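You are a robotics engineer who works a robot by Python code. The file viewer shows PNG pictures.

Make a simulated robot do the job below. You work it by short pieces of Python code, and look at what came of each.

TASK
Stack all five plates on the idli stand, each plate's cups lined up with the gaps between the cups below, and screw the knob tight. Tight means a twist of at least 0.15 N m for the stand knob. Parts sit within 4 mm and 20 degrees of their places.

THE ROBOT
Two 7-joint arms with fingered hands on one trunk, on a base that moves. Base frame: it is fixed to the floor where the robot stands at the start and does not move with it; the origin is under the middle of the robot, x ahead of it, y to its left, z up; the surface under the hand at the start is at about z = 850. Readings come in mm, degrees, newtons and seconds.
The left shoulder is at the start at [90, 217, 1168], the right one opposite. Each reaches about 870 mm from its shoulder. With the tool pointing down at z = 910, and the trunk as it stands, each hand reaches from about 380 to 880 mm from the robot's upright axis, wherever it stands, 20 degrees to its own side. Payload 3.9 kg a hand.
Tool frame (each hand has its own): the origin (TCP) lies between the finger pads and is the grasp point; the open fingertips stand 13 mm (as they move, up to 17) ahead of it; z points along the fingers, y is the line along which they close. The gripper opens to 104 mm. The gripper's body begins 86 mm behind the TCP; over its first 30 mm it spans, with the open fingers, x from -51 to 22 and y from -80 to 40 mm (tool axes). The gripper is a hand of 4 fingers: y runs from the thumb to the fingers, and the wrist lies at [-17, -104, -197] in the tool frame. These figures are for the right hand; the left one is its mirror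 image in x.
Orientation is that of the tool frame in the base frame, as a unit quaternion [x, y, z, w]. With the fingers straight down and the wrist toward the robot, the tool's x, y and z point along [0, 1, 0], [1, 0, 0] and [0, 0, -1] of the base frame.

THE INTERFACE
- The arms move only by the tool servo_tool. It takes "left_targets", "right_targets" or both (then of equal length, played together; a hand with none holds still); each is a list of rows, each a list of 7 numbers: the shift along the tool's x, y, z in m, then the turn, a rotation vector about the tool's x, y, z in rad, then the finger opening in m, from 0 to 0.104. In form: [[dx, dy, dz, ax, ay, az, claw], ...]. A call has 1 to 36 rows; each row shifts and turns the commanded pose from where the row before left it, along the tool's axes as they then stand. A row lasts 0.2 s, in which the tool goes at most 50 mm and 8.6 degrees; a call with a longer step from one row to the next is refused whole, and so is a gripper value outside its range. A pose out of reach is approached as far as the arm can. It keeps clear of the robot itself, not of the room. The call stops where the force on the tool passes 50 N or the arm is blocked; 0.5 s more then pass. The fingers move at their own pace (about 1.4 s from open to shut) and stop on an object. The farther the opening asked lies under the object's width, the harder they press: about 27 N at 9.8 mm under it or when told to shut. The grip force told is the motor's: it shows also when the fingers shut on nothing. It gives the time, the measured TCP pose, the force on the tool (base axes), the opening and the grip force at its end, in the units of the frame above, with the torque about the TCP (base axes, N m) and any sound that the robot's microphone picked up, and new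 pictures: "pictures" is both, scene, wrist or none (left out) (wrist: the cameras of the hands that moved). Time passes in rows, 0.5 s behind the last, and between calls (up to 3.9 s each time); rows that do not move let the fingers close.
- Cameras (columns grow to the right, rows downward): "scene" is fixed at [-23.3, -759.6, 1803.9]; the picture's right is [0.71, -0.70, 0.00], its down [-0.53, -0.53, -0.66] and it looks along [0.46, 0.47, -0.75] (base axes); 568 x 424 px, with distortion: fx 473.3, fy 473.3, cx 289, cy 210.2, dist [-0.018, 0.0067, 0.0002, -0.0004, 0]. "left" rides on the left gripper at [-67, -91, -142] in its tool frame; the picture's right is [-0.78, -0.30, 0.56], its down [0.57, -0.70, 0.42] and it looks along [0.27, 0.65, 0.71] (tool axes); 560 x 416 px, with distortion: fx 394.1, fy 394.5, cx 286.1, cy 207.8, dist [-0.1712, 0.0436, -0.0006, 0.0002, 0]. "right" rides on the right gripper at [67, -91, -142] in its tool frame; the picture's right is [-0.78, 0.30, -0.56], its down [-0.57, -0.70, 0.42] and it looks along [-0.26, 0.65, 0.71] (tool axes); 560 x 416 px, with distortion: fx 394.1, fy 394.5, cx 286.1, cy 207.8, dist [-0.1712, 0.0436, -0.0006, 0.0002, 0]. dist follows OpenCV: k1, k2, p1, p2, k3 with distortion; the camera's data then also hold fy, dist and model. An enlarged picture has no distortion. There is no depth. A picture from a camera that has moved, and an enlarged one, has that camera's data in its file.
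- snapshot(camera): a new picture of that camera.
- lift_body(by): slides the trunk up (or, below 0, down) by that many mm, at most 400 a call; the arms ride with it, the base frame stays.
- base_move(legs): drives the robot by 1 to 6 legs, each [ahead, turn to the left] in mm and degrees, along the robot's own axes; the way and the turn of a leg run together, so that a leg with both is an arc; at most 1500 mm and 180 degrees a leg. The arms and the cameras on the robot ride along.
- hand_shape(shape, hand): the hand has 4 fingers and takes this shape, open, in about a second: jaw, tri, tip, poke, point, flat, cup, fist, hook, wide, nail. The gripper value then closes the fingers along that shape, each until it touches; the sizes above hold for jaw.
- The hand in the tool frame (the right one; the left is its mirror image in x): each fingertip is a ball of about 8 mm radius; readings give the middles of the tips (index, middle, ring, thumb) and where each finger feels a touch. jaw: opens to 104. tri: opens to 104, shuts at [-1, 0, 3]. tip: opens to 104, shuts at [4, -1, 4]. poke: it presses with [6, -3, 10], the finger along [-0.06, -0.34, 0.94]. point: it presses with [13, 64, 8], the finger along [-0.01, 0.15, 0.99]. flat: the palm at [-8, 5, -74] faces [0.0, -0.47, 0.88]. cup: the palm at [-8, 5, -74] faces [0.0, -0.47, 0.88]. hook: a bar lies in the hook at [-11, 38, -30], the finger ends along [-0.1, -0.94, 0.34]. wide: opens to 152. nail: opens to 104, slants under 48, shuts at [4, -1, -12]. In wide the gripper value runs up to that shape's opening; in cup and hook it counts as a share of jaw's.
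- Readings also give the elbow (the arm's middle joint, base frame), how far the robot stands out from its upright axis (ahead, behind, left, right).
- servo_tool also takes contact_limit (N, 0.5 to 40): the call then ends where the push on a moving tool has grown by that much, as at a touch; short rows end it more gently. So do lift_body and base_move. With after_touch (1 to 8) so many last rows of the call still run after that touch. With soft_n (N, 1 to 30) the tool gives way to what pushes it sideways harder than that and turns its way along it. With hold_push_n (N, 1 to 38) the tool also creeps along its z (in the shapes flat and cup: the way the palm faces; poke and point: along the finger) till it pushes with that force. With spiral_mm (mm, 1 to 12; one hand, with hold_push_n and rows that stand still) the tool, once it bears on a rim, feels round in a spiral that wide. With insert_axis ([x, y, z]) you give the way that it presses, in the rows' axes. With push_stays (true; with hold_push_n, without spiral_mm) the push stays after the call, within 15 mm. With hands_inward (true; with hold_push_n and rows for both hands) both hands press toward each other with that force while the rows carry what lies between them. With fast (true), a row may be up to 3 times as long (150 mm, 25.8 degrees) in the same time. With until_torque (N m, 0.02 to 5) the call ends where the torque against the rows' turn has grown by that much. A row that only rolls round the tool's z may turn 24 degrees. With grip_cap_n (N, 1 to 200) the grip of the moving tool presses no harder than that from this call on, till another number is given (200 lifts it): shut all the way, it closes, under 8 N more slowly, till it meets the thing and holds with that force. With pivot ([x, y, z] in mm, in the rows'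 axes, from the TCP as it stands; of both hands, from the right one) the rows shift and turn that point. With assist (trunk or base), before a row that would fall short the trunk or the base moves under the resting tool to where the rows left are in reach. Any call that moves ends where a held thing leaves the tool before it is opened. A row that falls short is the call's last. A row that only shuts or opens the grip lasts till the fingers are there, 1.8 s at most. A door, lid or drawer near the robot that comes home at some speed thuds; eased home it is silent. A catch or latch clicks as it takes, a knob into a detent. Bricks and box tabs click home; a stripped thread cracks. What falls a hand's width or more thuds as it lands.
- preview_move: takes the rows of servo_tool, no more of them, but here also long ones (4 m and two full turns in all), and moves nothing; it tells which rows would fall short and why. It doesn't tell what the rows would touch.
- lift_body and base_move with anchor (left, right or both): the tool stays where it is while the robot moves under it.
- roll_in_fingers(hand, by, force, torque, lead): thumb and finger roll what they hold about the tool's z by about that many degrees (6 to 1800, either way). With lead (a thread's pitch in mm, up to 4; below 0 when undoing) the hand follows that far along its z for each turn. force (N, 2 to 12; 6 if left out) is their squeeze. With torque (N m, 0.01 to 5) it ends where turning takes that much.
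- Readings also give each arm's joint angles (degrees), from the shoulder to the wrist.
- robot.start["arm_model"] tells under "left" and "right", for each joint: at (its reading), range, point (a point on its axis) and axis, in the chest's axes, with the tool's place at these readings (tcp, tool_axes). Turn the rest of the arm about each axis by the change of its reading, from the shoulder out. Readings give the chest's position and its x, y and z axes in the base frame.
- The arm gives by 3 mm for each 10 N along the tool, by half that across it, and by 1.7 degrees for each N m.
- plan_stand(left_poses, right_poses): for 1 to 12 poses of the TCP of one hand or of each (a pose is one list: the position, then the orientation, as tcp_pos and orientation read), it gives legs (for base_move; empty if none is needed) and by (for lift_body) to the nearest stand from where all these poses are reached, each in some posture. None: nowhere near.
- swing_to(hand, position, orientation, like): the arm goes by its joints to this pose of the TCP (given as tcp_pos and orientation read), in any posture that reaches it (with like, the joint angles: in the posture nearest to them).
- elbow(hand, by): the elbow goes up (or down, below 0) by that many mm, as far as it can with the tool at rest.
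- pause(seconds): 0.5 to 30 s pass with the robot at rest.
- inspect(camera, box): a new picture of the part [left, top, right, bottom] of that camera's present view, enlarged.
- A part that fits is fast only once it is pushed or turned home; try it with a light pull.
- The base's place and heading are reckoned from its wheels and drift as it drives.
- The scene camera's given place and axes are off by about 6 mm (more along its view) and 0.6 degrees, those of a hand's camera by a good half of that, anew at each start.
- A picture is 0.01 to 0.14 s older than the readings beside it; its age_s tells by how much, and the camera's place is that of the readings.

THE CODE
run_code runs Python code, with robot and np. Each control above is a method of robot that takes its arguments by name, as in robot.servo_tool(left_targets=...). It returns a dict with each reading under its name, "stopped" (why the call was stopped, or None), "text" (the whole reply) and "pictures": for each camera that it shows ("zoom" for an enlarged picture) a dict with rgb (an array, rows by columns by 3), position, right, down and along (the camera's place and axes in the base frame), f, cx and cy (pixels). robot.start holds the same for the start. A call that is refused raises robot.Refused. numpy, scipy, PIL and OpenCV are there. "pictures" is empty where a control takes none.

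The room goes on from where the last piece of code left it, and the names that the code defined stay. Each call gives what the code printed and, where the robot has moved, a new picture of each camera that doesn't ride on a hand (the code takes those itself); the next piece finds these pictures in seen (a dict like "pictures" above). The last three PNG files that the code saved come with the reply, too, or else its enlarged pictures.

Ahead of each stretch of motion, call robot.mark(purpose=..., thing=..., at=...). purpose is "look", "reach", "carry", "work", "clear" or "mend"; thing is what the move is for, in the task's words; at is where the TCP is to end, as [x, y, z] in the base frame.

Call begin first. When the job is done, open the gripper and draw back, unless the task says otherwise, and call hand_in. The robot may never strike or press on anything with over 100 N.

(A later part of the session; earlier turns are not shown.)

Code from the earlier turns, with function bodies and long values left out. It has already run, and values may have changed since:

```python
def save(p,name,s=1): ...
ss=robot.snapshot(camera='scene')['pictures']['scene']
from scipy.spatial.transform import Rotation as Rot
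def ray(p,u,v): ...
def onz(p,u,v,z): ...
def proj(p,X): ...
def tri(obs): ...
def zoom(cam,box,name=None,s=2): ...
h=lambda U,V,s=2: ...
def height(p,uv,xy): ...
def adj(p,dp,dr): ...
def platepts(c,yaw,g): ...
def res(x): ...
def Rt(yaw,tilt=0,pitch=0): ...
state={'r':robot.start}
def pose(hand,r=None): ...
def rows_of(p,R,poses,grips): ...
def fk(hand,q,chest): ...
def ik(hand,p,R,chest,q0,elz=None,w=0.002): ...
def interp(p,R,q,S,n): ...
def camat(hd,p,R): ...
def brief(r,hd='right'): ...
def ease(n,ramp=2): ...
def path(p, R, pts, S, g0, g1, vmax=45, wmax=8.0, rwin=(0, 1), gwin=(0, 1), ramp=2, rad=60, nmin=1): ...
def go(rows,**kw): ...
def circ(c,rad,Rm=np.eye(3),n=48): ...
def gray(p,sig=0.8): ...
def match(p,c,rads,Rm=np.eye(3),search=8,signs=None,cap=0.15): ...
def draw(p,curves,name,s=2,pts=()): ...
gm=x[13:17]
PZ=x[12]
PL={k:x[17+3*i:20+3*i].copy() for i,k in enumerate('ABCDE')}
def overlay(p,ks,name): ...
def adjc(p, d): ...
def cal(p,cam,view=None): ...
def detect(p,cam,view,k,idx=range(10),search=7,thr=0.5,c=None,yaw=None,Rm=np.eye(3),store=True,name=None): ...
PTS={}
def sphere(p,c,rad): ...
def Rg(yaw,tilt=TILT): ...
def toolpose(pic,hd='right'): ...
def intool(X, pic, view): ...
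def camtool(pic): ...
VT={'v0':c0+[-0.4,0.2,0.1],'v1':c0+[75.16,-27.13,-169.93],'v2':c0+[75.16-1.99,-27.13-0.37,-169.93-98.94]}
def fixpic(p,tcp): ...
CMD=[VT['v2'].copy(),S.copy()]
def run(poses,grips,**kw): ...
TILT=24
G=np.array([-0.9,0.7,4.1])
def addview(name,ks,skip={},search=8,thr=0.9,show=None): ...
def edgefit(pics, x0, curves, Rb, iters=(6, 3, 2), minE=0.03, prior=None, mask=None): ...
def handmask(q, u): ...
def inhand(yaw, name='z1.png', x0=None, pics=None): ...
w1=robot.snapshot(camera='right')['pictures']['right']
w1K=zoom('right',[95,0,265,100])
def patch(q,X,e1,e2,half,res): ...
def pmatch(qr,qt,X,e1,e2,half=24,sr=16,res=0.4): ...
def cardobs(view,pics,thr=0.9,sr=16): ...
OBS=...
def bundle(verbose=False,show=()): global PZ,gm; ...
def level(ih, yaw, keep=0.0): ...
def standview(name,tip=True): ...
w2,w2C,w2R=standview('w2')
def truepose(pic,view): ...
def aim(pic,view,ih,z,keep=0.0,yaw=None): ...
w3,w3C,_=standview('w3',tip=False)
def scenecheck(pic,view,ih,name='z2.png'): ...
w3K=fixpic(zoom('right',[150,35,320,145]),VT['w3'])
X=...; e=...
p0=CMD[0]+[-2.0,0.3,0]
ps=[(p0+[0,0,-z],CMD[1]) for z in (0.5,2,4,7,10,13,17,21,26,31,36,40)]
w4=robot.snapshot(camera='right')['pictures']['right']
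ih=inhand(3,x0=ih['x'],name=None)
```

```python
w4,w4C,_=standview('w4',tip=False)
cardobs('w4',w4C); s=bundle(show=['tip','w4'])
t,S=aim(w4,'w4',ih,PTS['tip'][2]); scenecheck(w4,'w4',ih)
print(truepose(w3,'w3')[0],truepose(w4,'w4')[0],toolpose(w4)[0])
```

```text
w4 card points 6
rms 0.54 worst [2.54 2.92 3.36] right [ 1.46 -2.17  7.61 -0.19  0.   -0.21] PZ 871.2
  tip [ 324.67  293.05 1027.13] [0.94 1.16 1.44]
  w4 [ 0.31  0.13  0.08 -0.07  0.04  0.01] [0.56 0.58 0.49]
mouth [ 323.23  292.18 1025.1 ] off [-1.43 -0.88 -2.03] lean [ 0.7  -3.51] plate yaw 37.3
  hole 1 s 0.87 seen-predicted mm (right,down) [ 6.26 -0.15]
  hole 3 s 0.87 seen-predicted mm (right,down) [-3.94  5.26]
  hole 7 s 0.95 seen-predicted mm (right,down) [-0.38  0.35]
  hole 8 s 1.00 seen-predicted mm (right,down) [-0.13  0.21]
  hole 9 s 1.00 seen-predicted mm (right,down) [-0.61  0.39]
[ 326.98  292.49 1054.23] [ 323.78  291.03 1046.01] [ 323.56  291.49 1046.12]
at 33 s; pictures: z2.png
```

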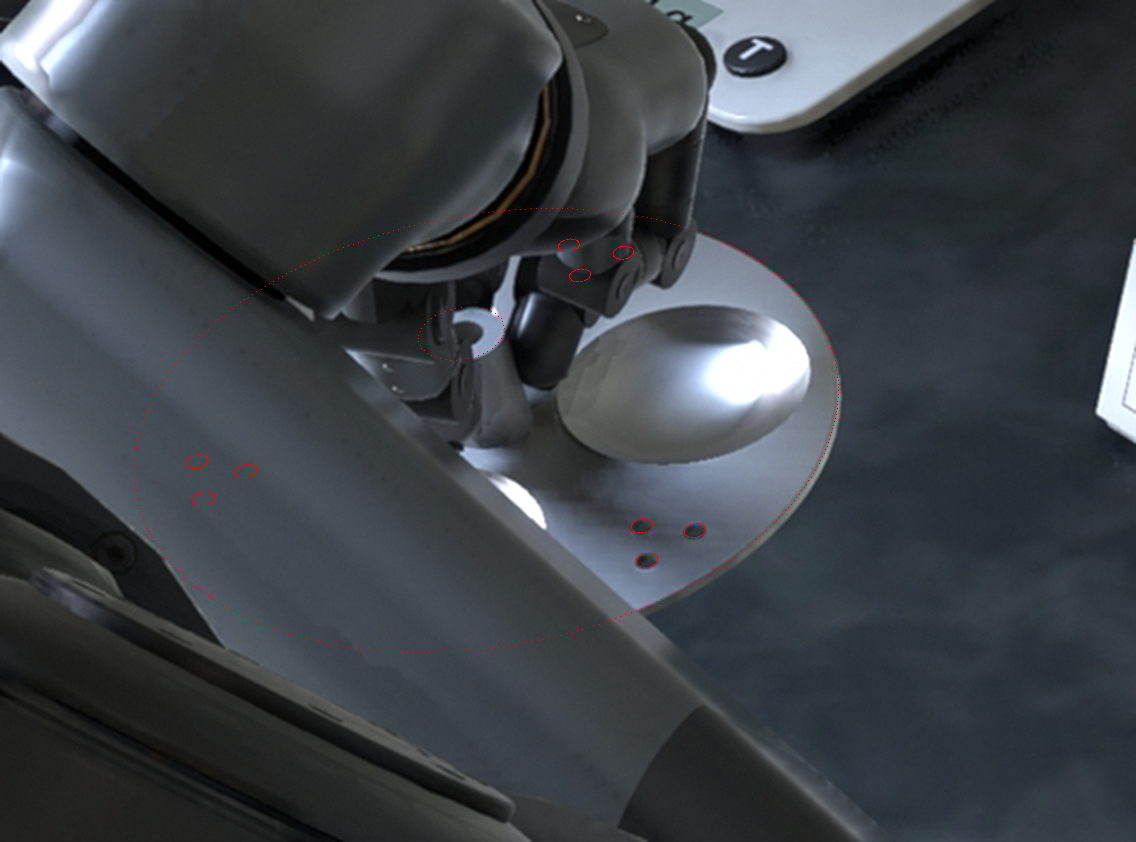

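```python
import re
def run(poses,grips,**kw):
    rows=rows_of(CMD[0],CMD[1],poses,grips); start=(CMD[0].copy(),CMD[1].copy()); r=go(rows,**kw); p,R=pose('right')
    if r['stopped'] is None: CMD[0],CMD[1]=np.array(poses[-1][0],float),poses[-1][1]
    elif "row's line" in r['stopped']:
        L=[start]+list(poses); best=None
        for (a,A),(b,B) in zip(L[:-1],L[1:]):
            d=np.array(b)-a; t=np.clip((p-a)@d/max(d@d,1e-9),0,1); e=np.linalg.norm(a+t*d-p)
            if best is None or e<best[0]: best=(e,a+t*d,Rot.from_rotvec(Rot.from_matrix(B@A.T).as_rotvec()*t).as_matrix()@A)
        CMD[0],CMD[1]=best[1],best[2]
    else: CMD[0],CMD[1]=p,R
    print('   cmd',CMD[0],'read-cmd',p-CMD[0],'rot',np.degrees(Rot.from_matrix(R@CMD[1].T).as_rotvec())); return r
CMD[0]=np.array([p0[0],p0[1],1046.1]); CMD[1]=ps[0][1]
p0=CMD[0]+[1.2,1.7,0]
ps=[(p0+[0,0,-z],CMD[1]) for z in (0,0.5,2,5,9,13,17,22,27,31,34)]
r=run(ps,[0]*len(ps),contact_limit=4)
w5=robot.snapshot(camera='right')['pictures']['right']; save(w5,'r.png',2)
ih=inhand(3,x0=ih['x'],name=None); save(ih['pics'][1],'z1.png',2)
```

```text
t 35.3 stop None tcp [ 324.1  292.9 1013.5] G [ 324.71  293.85 1009.4 ] F [1.7, -2.6, 0.7] M [-0.04, 0.02, 0.01] w 11.0 gf 9.6 elbow [233.8, -178.4, 1105.4] q [33.8, -0.5, -78.6, 100.1, 3.4, -67.3, 68.6] chest z 1347.8
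   tips [[8.1, 10.7, 3.0], [-11.2, 10.0, 4.3], [-30.0, -4.4, -63.7], [0.2, -14.6, 2.3]] {'right_touch': [[5.0, 5.4, 1.8], [-7.3, 5.6, 6.8], None, [0.7, -8.6, 3.1]], "right joints allow a turn about the tool's z of": [10.0, -60.0]}
   cmd [ 324.79  293.79 1012.1 ] read-cmd [-0.69 -0.89  1.4 ] rot [-0.09 -0.06  0.09]
in hand: centre [ -2.     1.74 -18.74] bore mouth [ -2.18   1.94 -20.72] lean(deg; ahead,left) [ 4.95 -5.71] yaw 2.9 n 6 538 med 0.26
at 35 s; pictures: scene, r.png, z1.png
```

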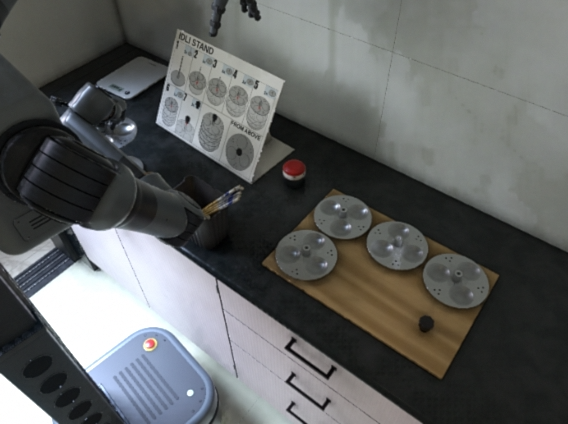

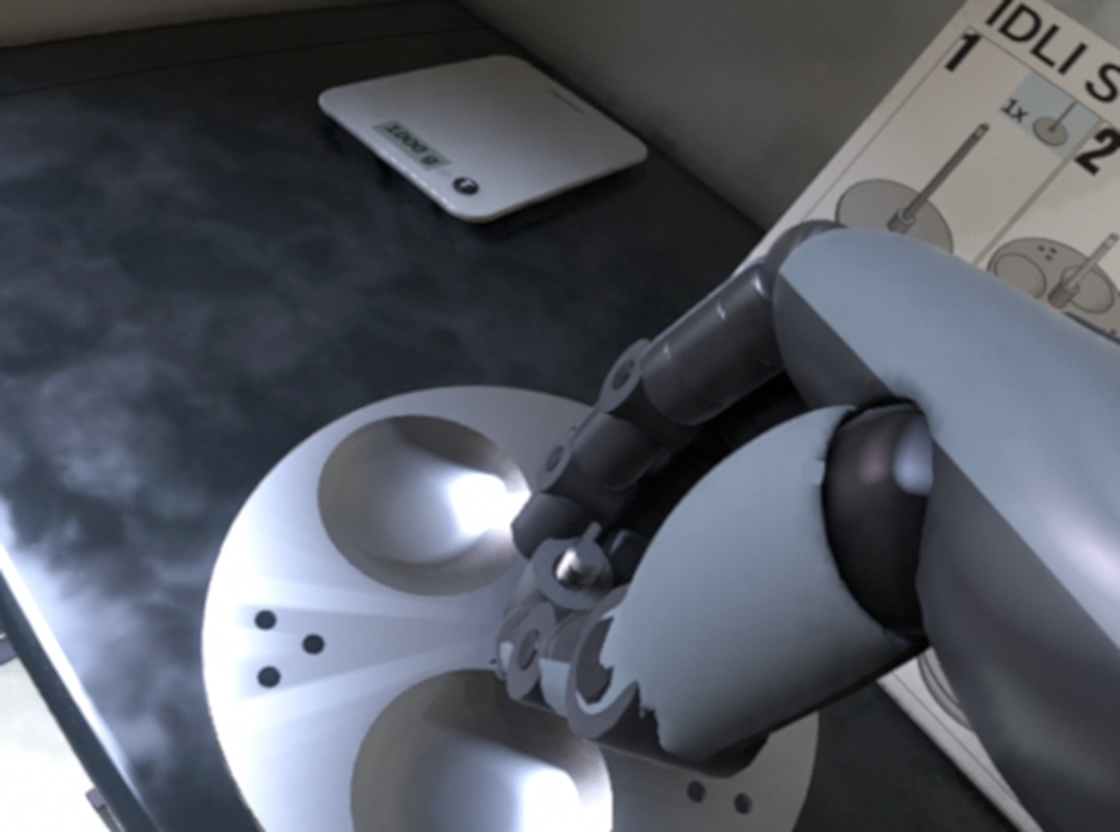

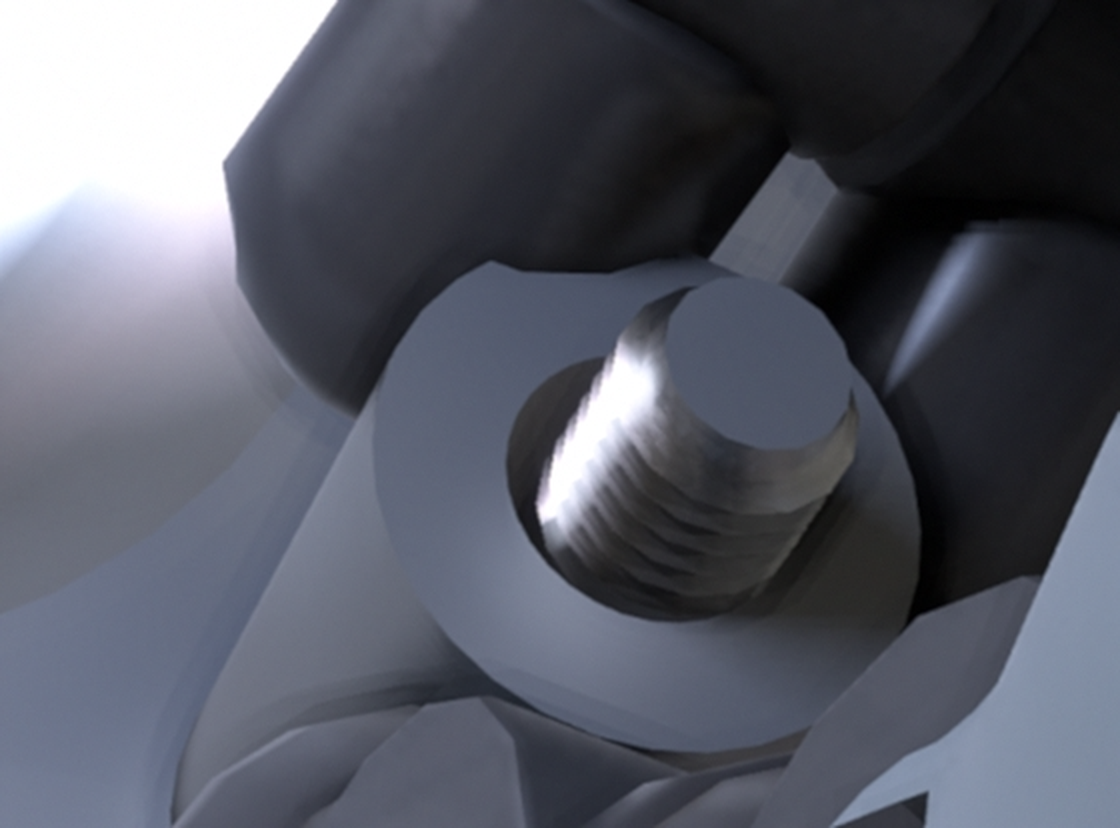

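```python
w5,w5C,_=standview('w5',tip=False); cardobs('w5',w5C)
zz=fixpic(dict(ih['pics'][1]),VT['w5']); OBS.append(('w5','right',zz,'tip',None,np.array(h(759,363)),0.7))
s=bundle(show=['tip','collar','w5']); t,S=aim(w5,'w5',ih,990); print(truepose(w5,'w5')[0],CMD[0]); scenecheck(w5,'w5',ih)
print(state['r']['right_force'])
```

```text
w5 card points 3
rms 0.53 worst [2.53 2.84 3.44] right [ 1.43 -2.15  7.59 -0.19  0.02 -0.2 ] PZ 871.2
  tip [ 324.63  292.59 1027.5 ] [0.91 0.93 1.3 ]
  collar [324.6  292.59 880.04] [0.94 0.95 1.48]
  w5 [-0.19 -0.09 -0.22  0.03  0.03  0.04] [0.5  0.46 0.56]
mouth [324.19 293.31 992.1 ] off [ -0.44   0.72 -35.4 ] lean [0.2 0.1] plate yaw 37.6
[ 324.49  293.68 1013.02] [ 324.79  293.79 1012.1 ]
  hole 1 s 0.89 seen-predicted mm (right,down) [ 6.82 -0.9 ]
  hole 2 s 0.77 seen-predicted mm (right,down) [-1.08 -3.92]
  hole 3 s 0.88 seen-predicted mm (right,down) [-3.86  5.08]
  hole 7 s 0.97 seen-predicted mm (right,down) [-0.2   0.14]
  hole 8 s 1.00 seen-predicted mm (right,down) [-0.38  0.01]
  hole 9 s 1.00 seen-predicted mm (right,down) [-0.45  0.04]
[1.7, -2.6, 0.7]
at 35 s; pictures: z2.png
```

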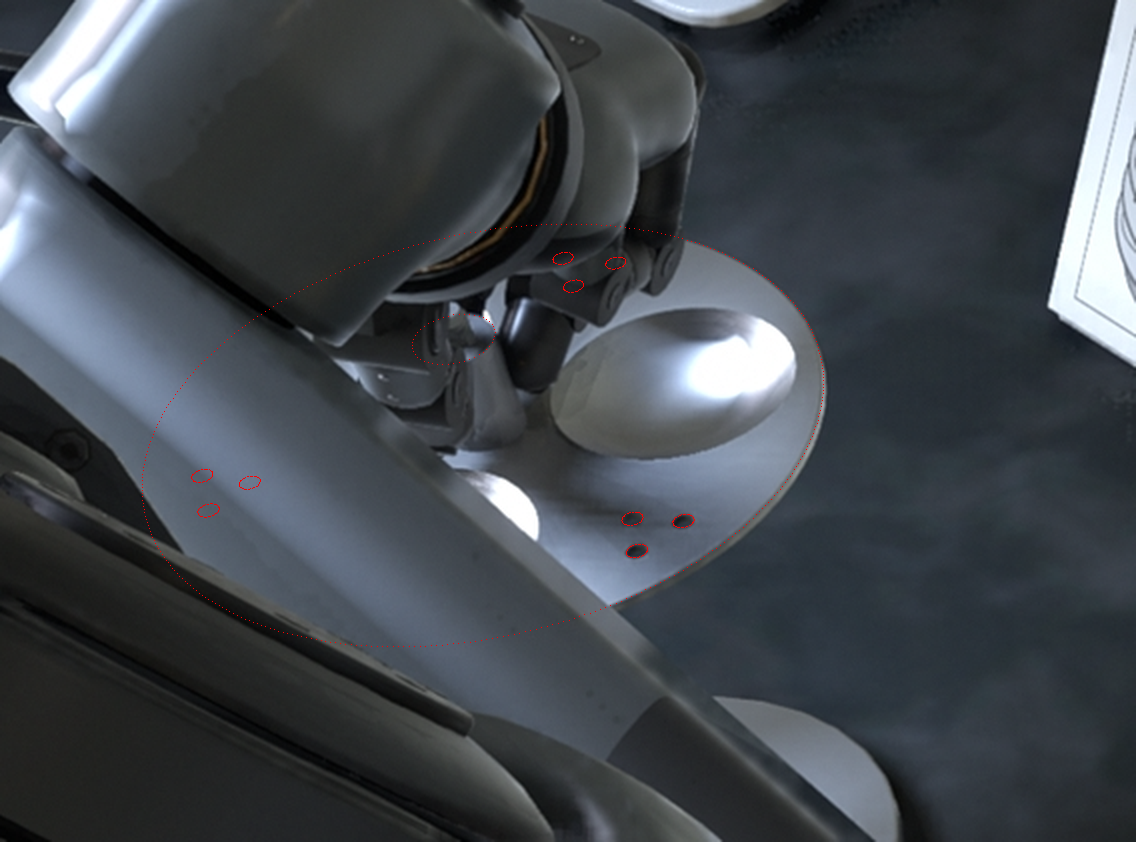

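```python
def slide(zs,shift=(0,0),dtilt=0,rw=(0,1)):
    piv=ih['c']+15.5*ih['R'][:,2]; P0=CMD[0]+CMD[1]@piv; ax=CMD[1][:,1].copy(); ax[2]=0; ax/=np.linalg.norm(ax); out=[]
    for i,z in enumerate(zs):
        t=np.clip((z/zs[-1]-rw[0])/(rw[1]-rw[0]),0,1); S=Rot.from_rotvec(ax*np.radians(dtilt*t)).as_matrix()@CMD[1]
        out.append((P0+np.r_[np.array(shift)*min(1,(i+1)/2),-z]-S@piv,S))
    return out
ps=slide([2,6]+list(range(11,62,5)),(0.6,-1.0),5,(0.05,0.8))
r=run(ps,[0]*len(ps),contact_limit=4)
w6=robot.snapshot(camera='right')['pictures']['right']; save(w6,'r.png',2)
ih=inhand(3,x0=ih['x']+[0,0,0,-3,0,0]); w6T=zoom('right',[250,160,450,310],'z2.png')
```

```text
t 38.3 stop None tcp [325.7 293.2 951. ] G [326.1  294.42 946.94] F [0.9, 0.0, -0.1] M [-0.02, -0.01, 0.0] w 11.1 gf 9.8 elbow [218.6, -190.5, 1096.8] q [29.2, 2.1, -80.8, 93.4, 0.9, -54.0, 70.9] chest z 1346.9
   tips [[8.1, 10.7, 3.0], [-11.2, 10.0, 4.3], [-30.0, -4.4, -63.7], [0.2, -14.6, 2.3]] {'right_touch': [[5.1, 6.5, 1.4], [-7.4, 6.6, 7.1], None, [0.2, -9.9, 3.4]], "right joints allow a turn about the tool's z of": [10.0, -110.0]}
   cmd [325.56 292.55 951.1 ] read-cmd [ 0.14  0.65 -0.1 ] rot [-0.34 -0.07  0.15]
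in hand: centre [ -1.95   1.43 -18.82] bore mouth [ -2.12   1.59 -20.81] lean(deg; ahead,left) [ 4.73 -4.55] yaw 2.2 n 6 538 med 0.28
at 38 s; pictures: scene, r.png, z1.png, z2.png
```

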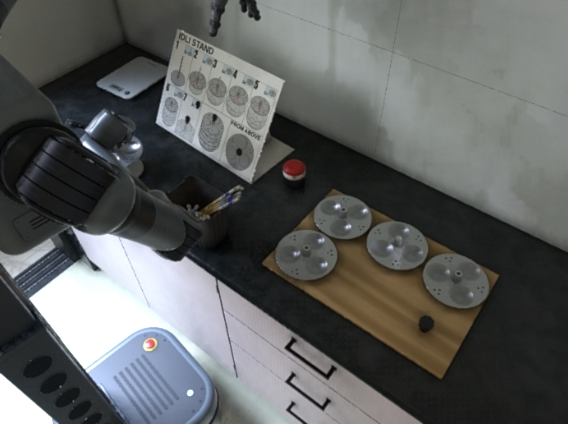

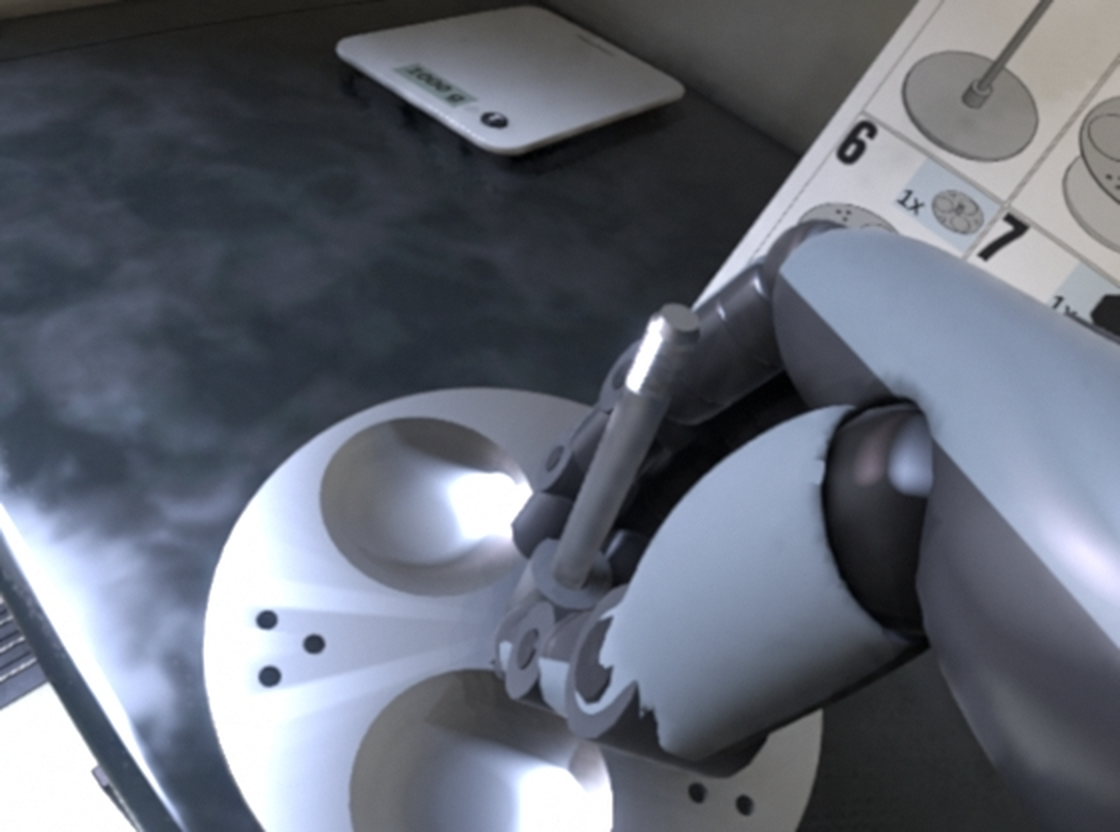

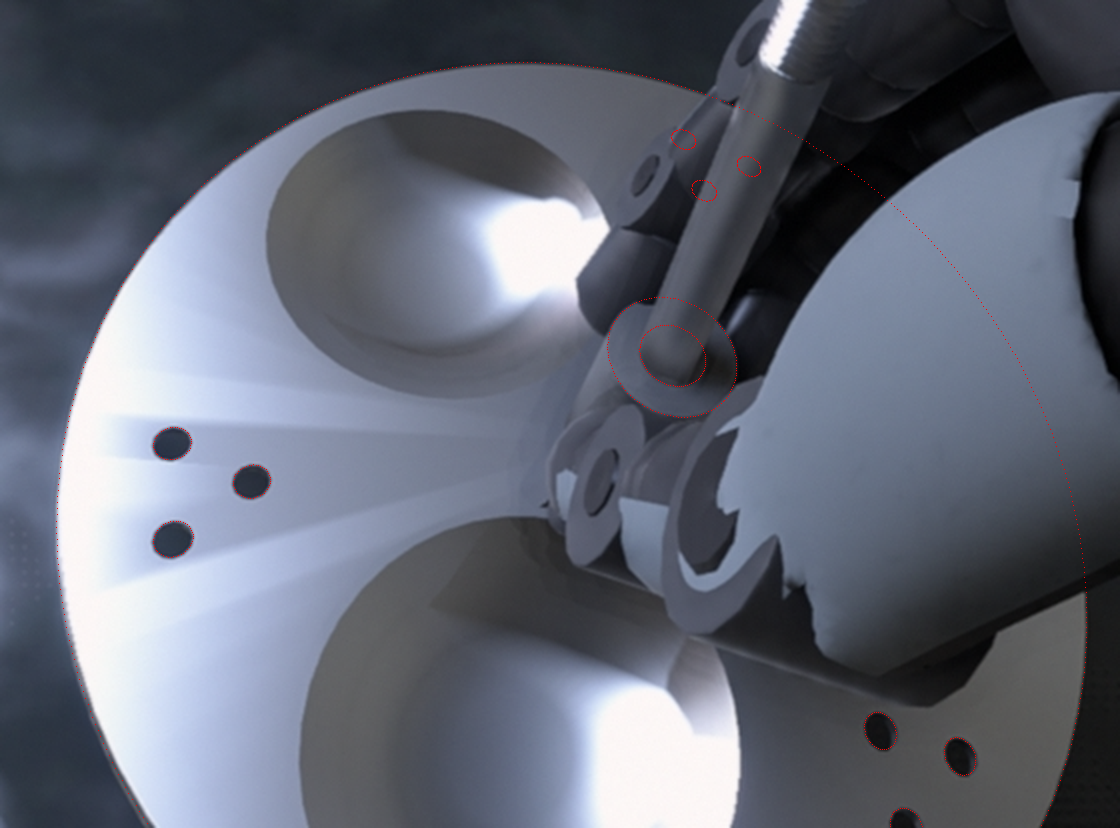

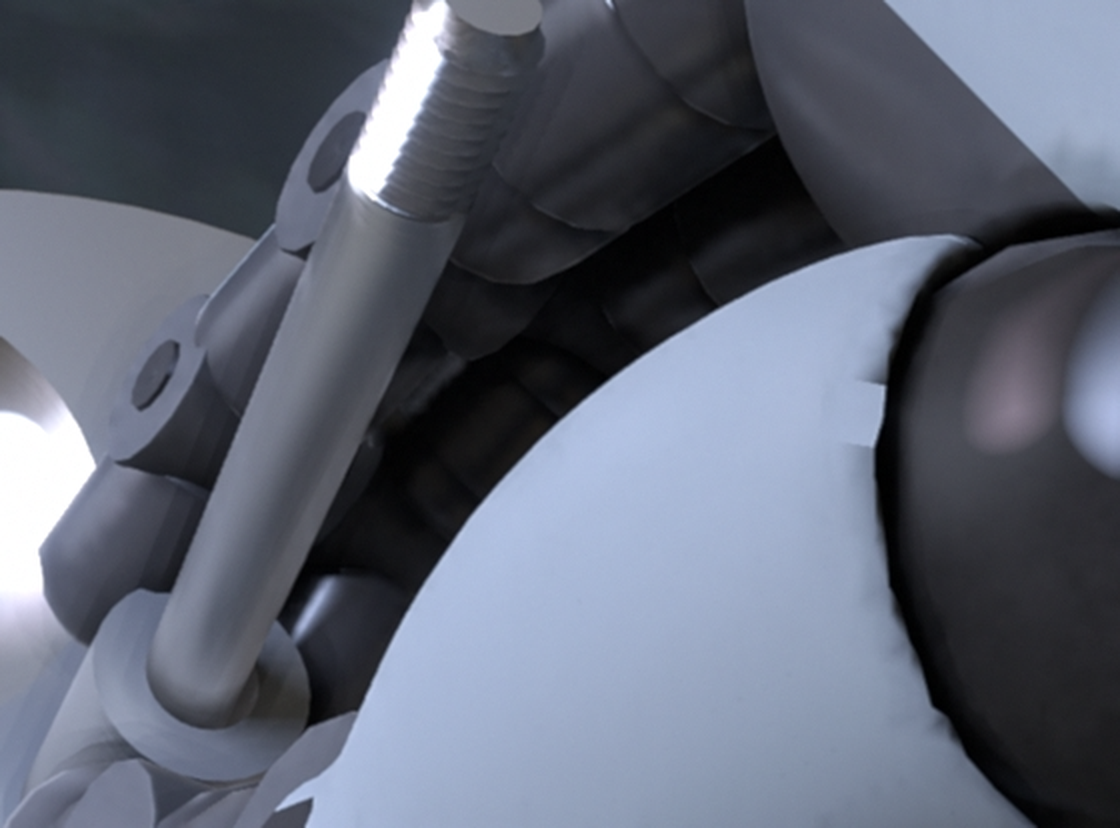

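```python
w6,w6C,w6R=standview('w6'); cardobs('w6',w6C); s=bundle(show=['w6']); t,S=aim(w6,'w6',ih,900)
q=cal(w6R,'right','w6'); uv,sc,d,U=match(q,PTS['tip'],[3.0],search=40,signs=[0],cap=0.05); print('tip off mm',d*np.linalg.norm(PTS['tip']-q['position'])/q['f'],sc); draw(w6R,[U,proj(q,circ(PTS['tip'],3))],'z2.png')
print(truepose(w6,'w6')[0]-CMD[0])
```

```text
w6 card points 3
rms 0.53 worst [2.53 2.82 3.46] right [ 1.43 -2.14  7.48 -0.19  0.02 -0.19] PZ 871.3
  w6 [-0.09  0.36  0.09 -0.04 -0.02  0.03] [0.57 0.56 0.61]
mouth [323.98 293.11 929.65] off [ -0.64   0.56 -98.03] lean [ 2.05 -2.82] plate yaw 37.1
tip off mm [-0.14  0.26] 0.954470525660137
[-0.55 -0.19 -0.51]
at 38 s; pictures: z2.png
```

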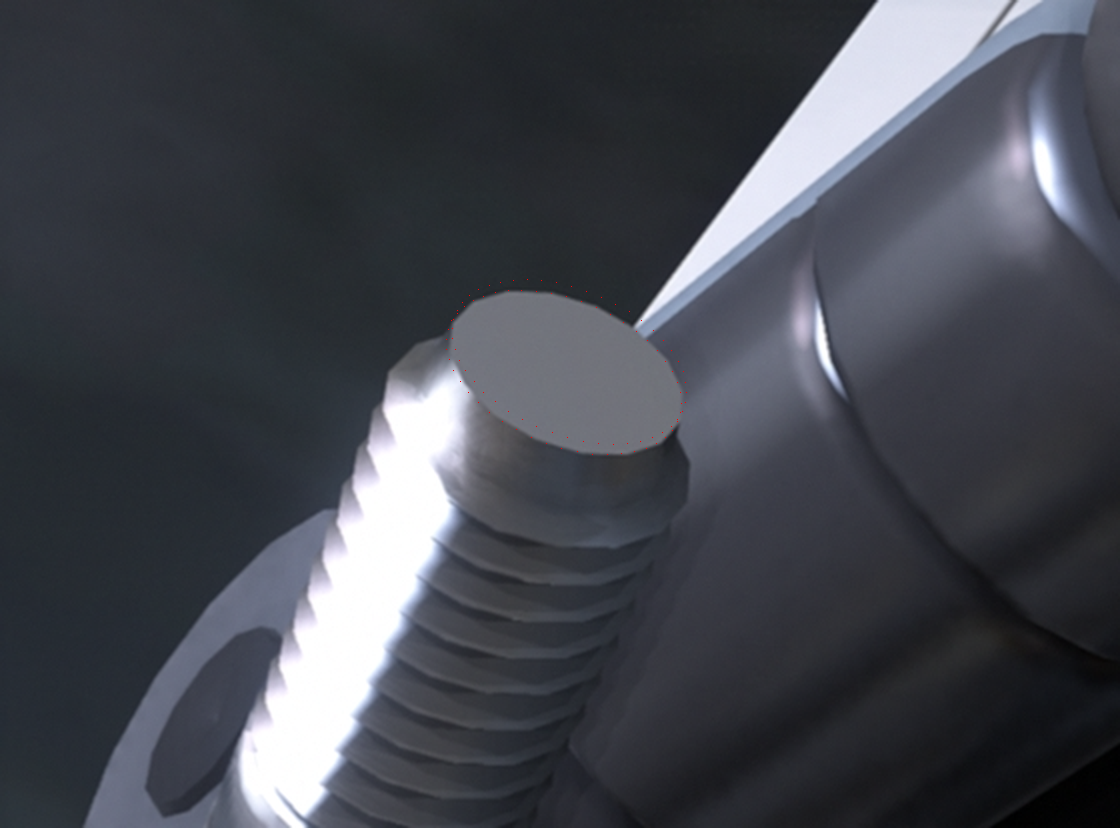

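```python
ps=slide([3,8,13,18,23,28,33,38,42,45,47,49,50.5,52,53.5],(0,0),-2.8,(0,0.6))
r=run(ps,[0]*len(ps),contact_limit=3)
w7=robot.snapshot(camera='right')['pictures']['right']; save(w7,'r.png',2)
ih=inhand(2.2,x0=ih['x'],name=None); w7,w7C,_=standview('w7',tip=False); cardobs('w7',w7C); s=bundle(show=['w7','collar']); t,S=aim(w7,'w7',ih,900)
zoom('scene',[70,110,260,255],'z2.png');
```

```text
t 42.0 stop stopped in row 15 (right hand): the force on the tool changed by as much as was asked; the commanded pose now lies on the row's line, as far along as the tool got tcp [326.  292.3 900.8] G [326.5  293.39 896.72] F [-0.7, -0.3, 0.2] M [-0.02, 0.01, 0.04] w 11.5 gf 10.3 elbow [207.9, -185.0, 1091.5] q [27.8, 0.3, -83.5, 84.3, -3.2, -48.3, 72.9] chest z 1347.9
   tips [[8.1, 10.7, 3.0], [-11.3, 10.8, 3.1], [-30.0, -4.4, -63.7], [0.2, -14.6, 2.3]] {'right_touch': [[4.2, 6.1, 2.2], [-7.0, 6.6, 6.5], None, [0.3, -8.7, 3.0]], "right joints allow a turn about the tool's z of": [10.0, -100.0], 'stopped in row 15 (right hand)': "the force on the tool changed by as much as was asked; the commanded pose now lies on the row's line, as far along as the tool got"}
   cmd [325.46 292.69 900.8 ] read-cmd [ 0.54 -0.39  0.  ] rot [0.08 0.12 0.25]
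in hand: centre [ -2.39   1.51 -18.61] bore mouth [ -2.57   1.69 -20.59] lean(deg; ahead,left) [ 5.12 -5.34] yaw 3.2 n 5 524 med 0.31
w7 card points 3
rms 0.53 worst [2.53 2.83 3.45] right [ 1.43 -2.14  7.47 -0.19  0.02 -0.19] PZ 871.3
  w7 [-0.1  -0.09  0.07  0.   -0.01 -0.02] [0.55 0.53 0.59]
  collar [324.59 292.5  880.26] [0.92 0.93 1.44]
mouth [324.66 293.25 880.05] off [   0.04    0.74 -147.64] lean [ 1.48 -1.44] plate yaw 38.2
at 42 s; pictures: scene, r.png, z2.png
```

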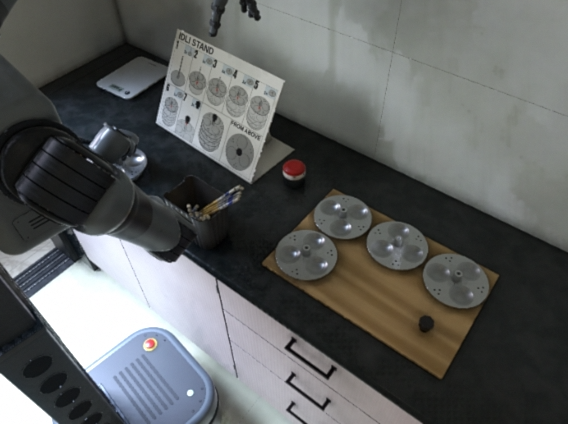

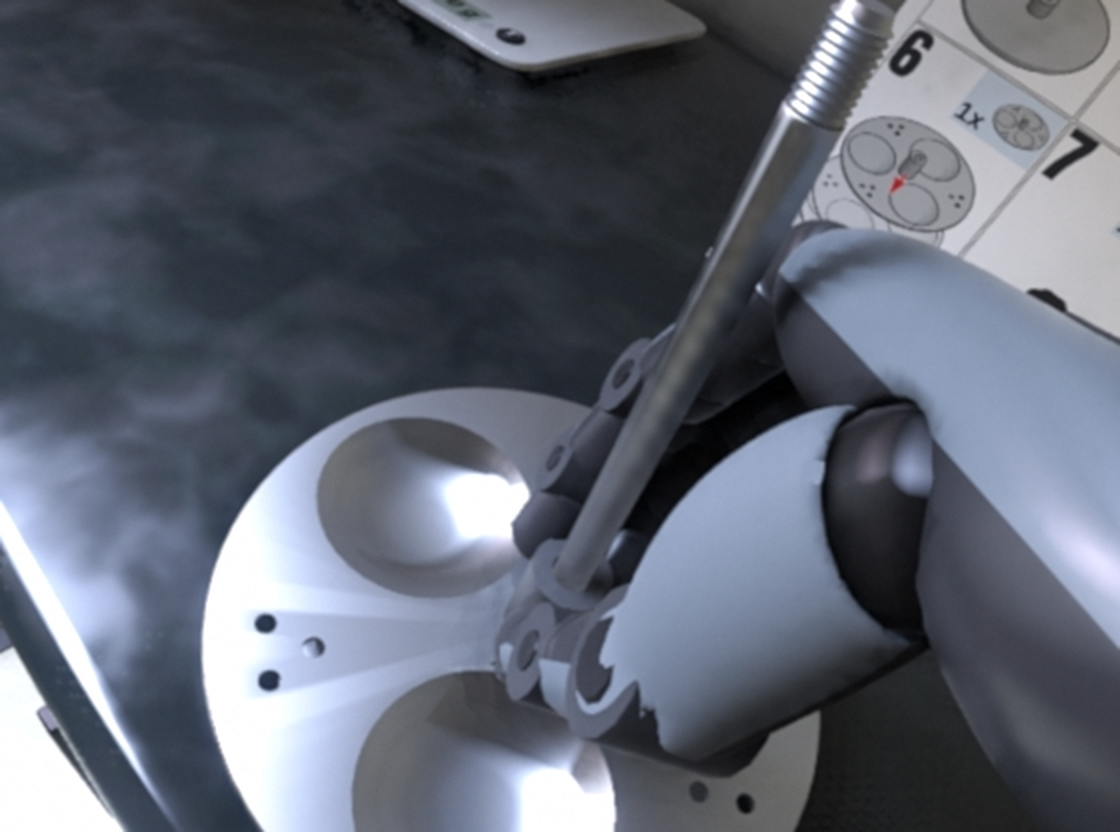

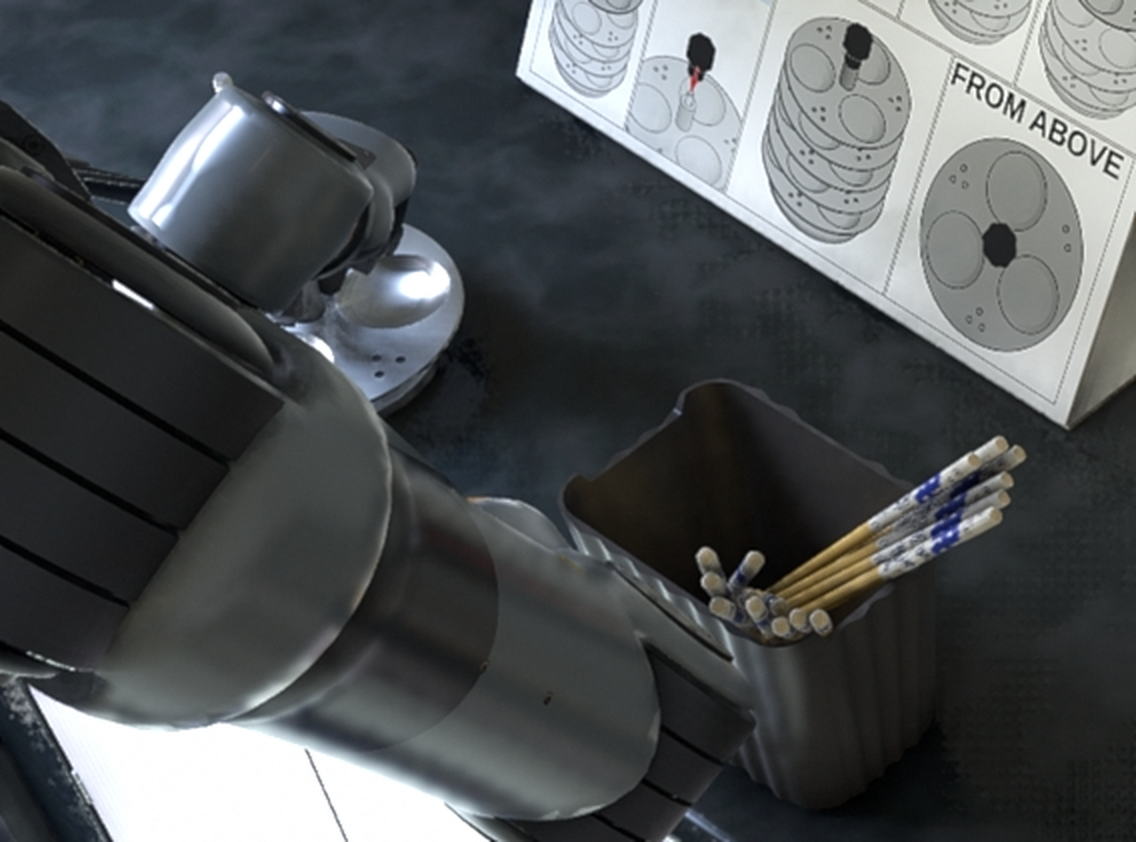

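```python
TH=38.0; PYAW=35.0; SLIP=2.3
def pickyaw(k,n,near=-25):
    want=TH+60*(n%2); y=PYAW-(want-PL[k][2]-SLIP); return (y-near+60)%120-60+near
def grasp_pose(k,yaw):
    S=Rt(yaw,TILT); return np.array([PL[k][0],PL[k][1],PZ+15.5])-S@G,S
def back_and_reach(k,n,via,near=-25):
    yaw=pickyaw(k,n,near); t,S=grasp_pose(k,yaw); P0=CMD[0]; right=np.array([np.sin(np.radians(PYAW)),-np.cos(np.radians(PYAW)),0])
    rows,ps=path(P0,CMD[1],[P0+right*45+[0,0,45]]+via+[t+[0,0,110],t+[0,0,9]],S,40,40,rwin=(0.15,0.85),rad=90,ramp=3)
    return ps+[(t+[0,0,3],S),(t+[0,0,0.5],S),(t,S)],yaw
ps,yaw=back_and_reach('D2',1,[[440,120,1085],[510,-150,1100]],near=0); print(yaw,len(ps),robot.preview_move(right_targets=rows_of(CMD[0],CMD[1],ps,[40]*len(ps)))['text']); print([tuple(a.round(0)) for a,b in ps])
```

```text
17.79869325654397 24 every row is in reach
right fingertips at the last pose, as now bent (base frame): [[492.0, -286.0, 892.0], [496.0, -303.0, 885.0], [497.0, -350.0, 938.0], [470.0, -302.0, 890.0]]
[(np.float64(330.0), np.float64(286.0), np.float64(909.0)), (np.float64(339.0), np.float64(273.0), np.float64(924.0)), (np.float64(353.0), np.float64(253.0), np.float64(947.0)), (np.float64(371.0), np.float64(225.0), np.float64(977.0)), (np.float64(390.0), np.float64(196.0), np.float64(1007.0)), (np.float64(409.0), np.float64(168.0), np.float64(1036.0)), (np.float64(426.0), np.float64(135.0), np.float64(1060.0)), (np.float64(443.0), np.float64(97.0), np.float64(1078.0)), (np.float64(456.0), np.float64(55.0), np.float64(1088.0)), (np.float64(468.0), np.float64(12.0), np.float64(1091.0)), (np.float64(479.0), np.float64(-31.0), np.float64(1093.0)), (np.float64(490.0), np.float64(-75.0), np.float64(1095.0)), (np.float64(498.0), np.float64(-119.0), np.float64(1092.0)), (np.float64(502.0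), np.float64(-162.0), np.float64(1081.0)), (np.float64(500.0), np.float64(-203.0), np.float64(1063.0)), (np.float64(494.0), np.float64(-240.0), np.float64(1038.0)), (np.float64(489.0), np.float64(-270.0), np.float64(1006.0)), (np.float64(485.0), np.float64(-290.0), np.float64(966.0)), (np.float64(484.0), np.float64(-297.0), np.float64(934.0)), (np.float64(484.0), np.float64(-297.0), np.float64(911.0)), (np.float64(484.0), np.float64(-297.0), np.float64(900.0)), (np.float64(484.0), np.float64(-297.0), np.float64(894.0)), (np.float64(484.0), np.float64(-297.0), np.float64(891.0)), (np.float64(484.0), np.float64(-297.0), np.float64(891.0))]
at 42 s; pictures: scene
```

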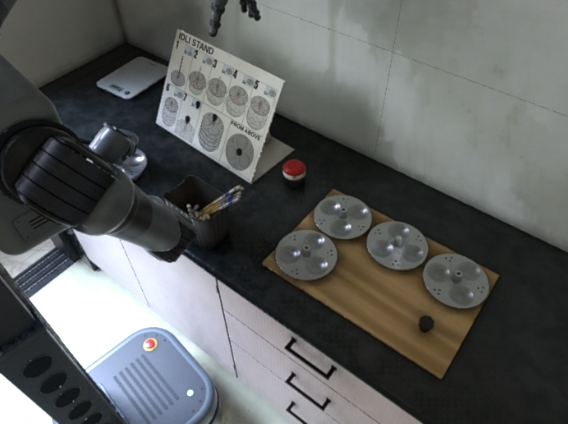

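```python
RIGHT=np.array([np.sin(np.radians(PYAW)),-np.cos(np.radians(PYAW)),0])
def release(thing,dist=55,rise=62):
    P0=CMD[0].copy(); e=RIGHT*dist+[0,0,rise]; robot.mark(purpose='clear',thing=thing,at=[float(v) for v in P0+e])
    return run([(P0,CMD[1])]+[(P0+e*t,CMD[1]) for t in (0.12,0.4,0.75,1)],[40]*5)
def reach(k,n,via,thing,near=-25,above=110):
    yaw=pickyaw(k,n,near); t,S=grasp_pose(k,yaw); robot.mark(purpose='reach',thing=thing,at=[float(v) for v in t])
    rows,ps=path(CMD[0],CMD[1],via+[t+[0,0,above],t+[0,0,9]],S,40,40,rwin=(0.05,0.85),rad=90,ramp=2)
    ps+=[(t+[0,0,3],S),(t+[0,0,0.5],S),(t,S)]; print('yaw',yaw,'rows',len(ps)); return run(ps,[40]*len(ps))
def checkgrasp(k,view,others):
    f,zs=addview(view,others+[k],search=10); bundle(); hb=intool(np.array([PL[k][0],PL[k][1],PZ+15.5]),f,view); d=CMD[1]@(hb-G); print('hub - grasp point (base)',d,PL[k])
    z=zoom('right',[205,205,465,400]); q=camtool(z); draw(z,[],'z1.png',pts=proj(q,[G,hb])); return d
r=release('first plate')
r=reach('D2',1,[[440,120,1085],[510,-150,1100]],'second plate',near=0)
d=checkgrasp('D2','v7',['E','C'])
sS=zoom('scene',[75,112,175,195],'z2.png')
```

```text
t 44.5 stop None tcp [359.1 248.4 964.4] G [359.6  249.5  960.32] F [-0.3, -0.8, -0.8] M [-0.02, 0.01, 0.02] w 41.3 gf 0.2 elbow [231.3, -229.2, 1105.1] q [31.2, 9.4, -77.5, 100.5, 5.5, -56.0, 66.8] chest z 1347.9
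   tips [[8.3, 26.5, 3.2], [-10.9, 28.4, 3.1], [-30.2, -6.3, -54.3], [-0.5, -28.9, 3.2]] {"right joints allow a turn about the tool's z of": [30.0, -100.0]}
   cmd [357.01 247.64 962.8 ] read-cmd [2.09 0.76 1.6 ] rot [0.23 0.17 0.25]
yaw 17.79869325654397 rows 22
t 49.1 stop None tcp [ 484.4 -297.   890.2] G [ 484.8  -295.96  886.09] F [-0.1, -0.6, 0.3] M [-0.02, 0.0, 0.0] w 41.3 gf 0.0 elbow [96.0, -473.8, 1206.1] q [-0.2, 63.4, -26.5, 102.6, 84.1, -35.0, -3.0] chest z 1347.7
   tips [[8.3, 26.5, 3.2], [-10.9, 28.4, 3.1], [-30.2, -6.3, -54.3], [-0.5, -28.9, 3.2]] {"right joints allow a turn about the tool's z of": [170.0, -160.0]}
   cmd [ 483.71 -297.3   890.9 ] read-cmd [ 0.69  0.3  -0.7 ] rot [0.3  0.04 0.25]
E 0 s0.75 [1.8 0.2]; E 1 s1.00 [ 1.4 -0.4]; E 2 s0.98 [ 1.4 -0.4]; E 3 s1.00 [ 1.3 -0.3]; E 4 s0.44 [ 2.  -1.1]; E 5 s0.38 [4.2 4. ]; E 6 s1.00 [ 2.1 -0.2]; E 7 s0.04 [ 5.4 13.3]; E 8 s0.02 [-6.2 -7.7]; E 9 s0.16 [-2.9  6.4]; 
C 1 s0.03 [5.1 5. ]; C 2 s0.02 [-5.6 -4.3]; C 3 s0.04 [-10.9   5.2]; 
D2 0 s0.82 [ 2.6 -0.2]; D2 1 s1.00 [2.  0.1]; D2 2 s1.00 [2.1 0. ]; D2 3 s1.00 [ 2.  -0.1]; D2 7 s0.06 [-2.1 -5.9]; D2 8 s0.10 [13.   4.1]; D2 9 s0.04 [-11.7   4.2]; 
rms 0.52 worst [2.57 2.81 3.47] right [ 1.39 -2.17  7.66 -0.19  0.02 -0.19] PZ 871.1
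hub - grasp point (base) [ 0.04 -0.31  0.11] [ 484.28 -296.26   78.5 ]
at 49 s; pictures: scene, z1.png, z2.png
```

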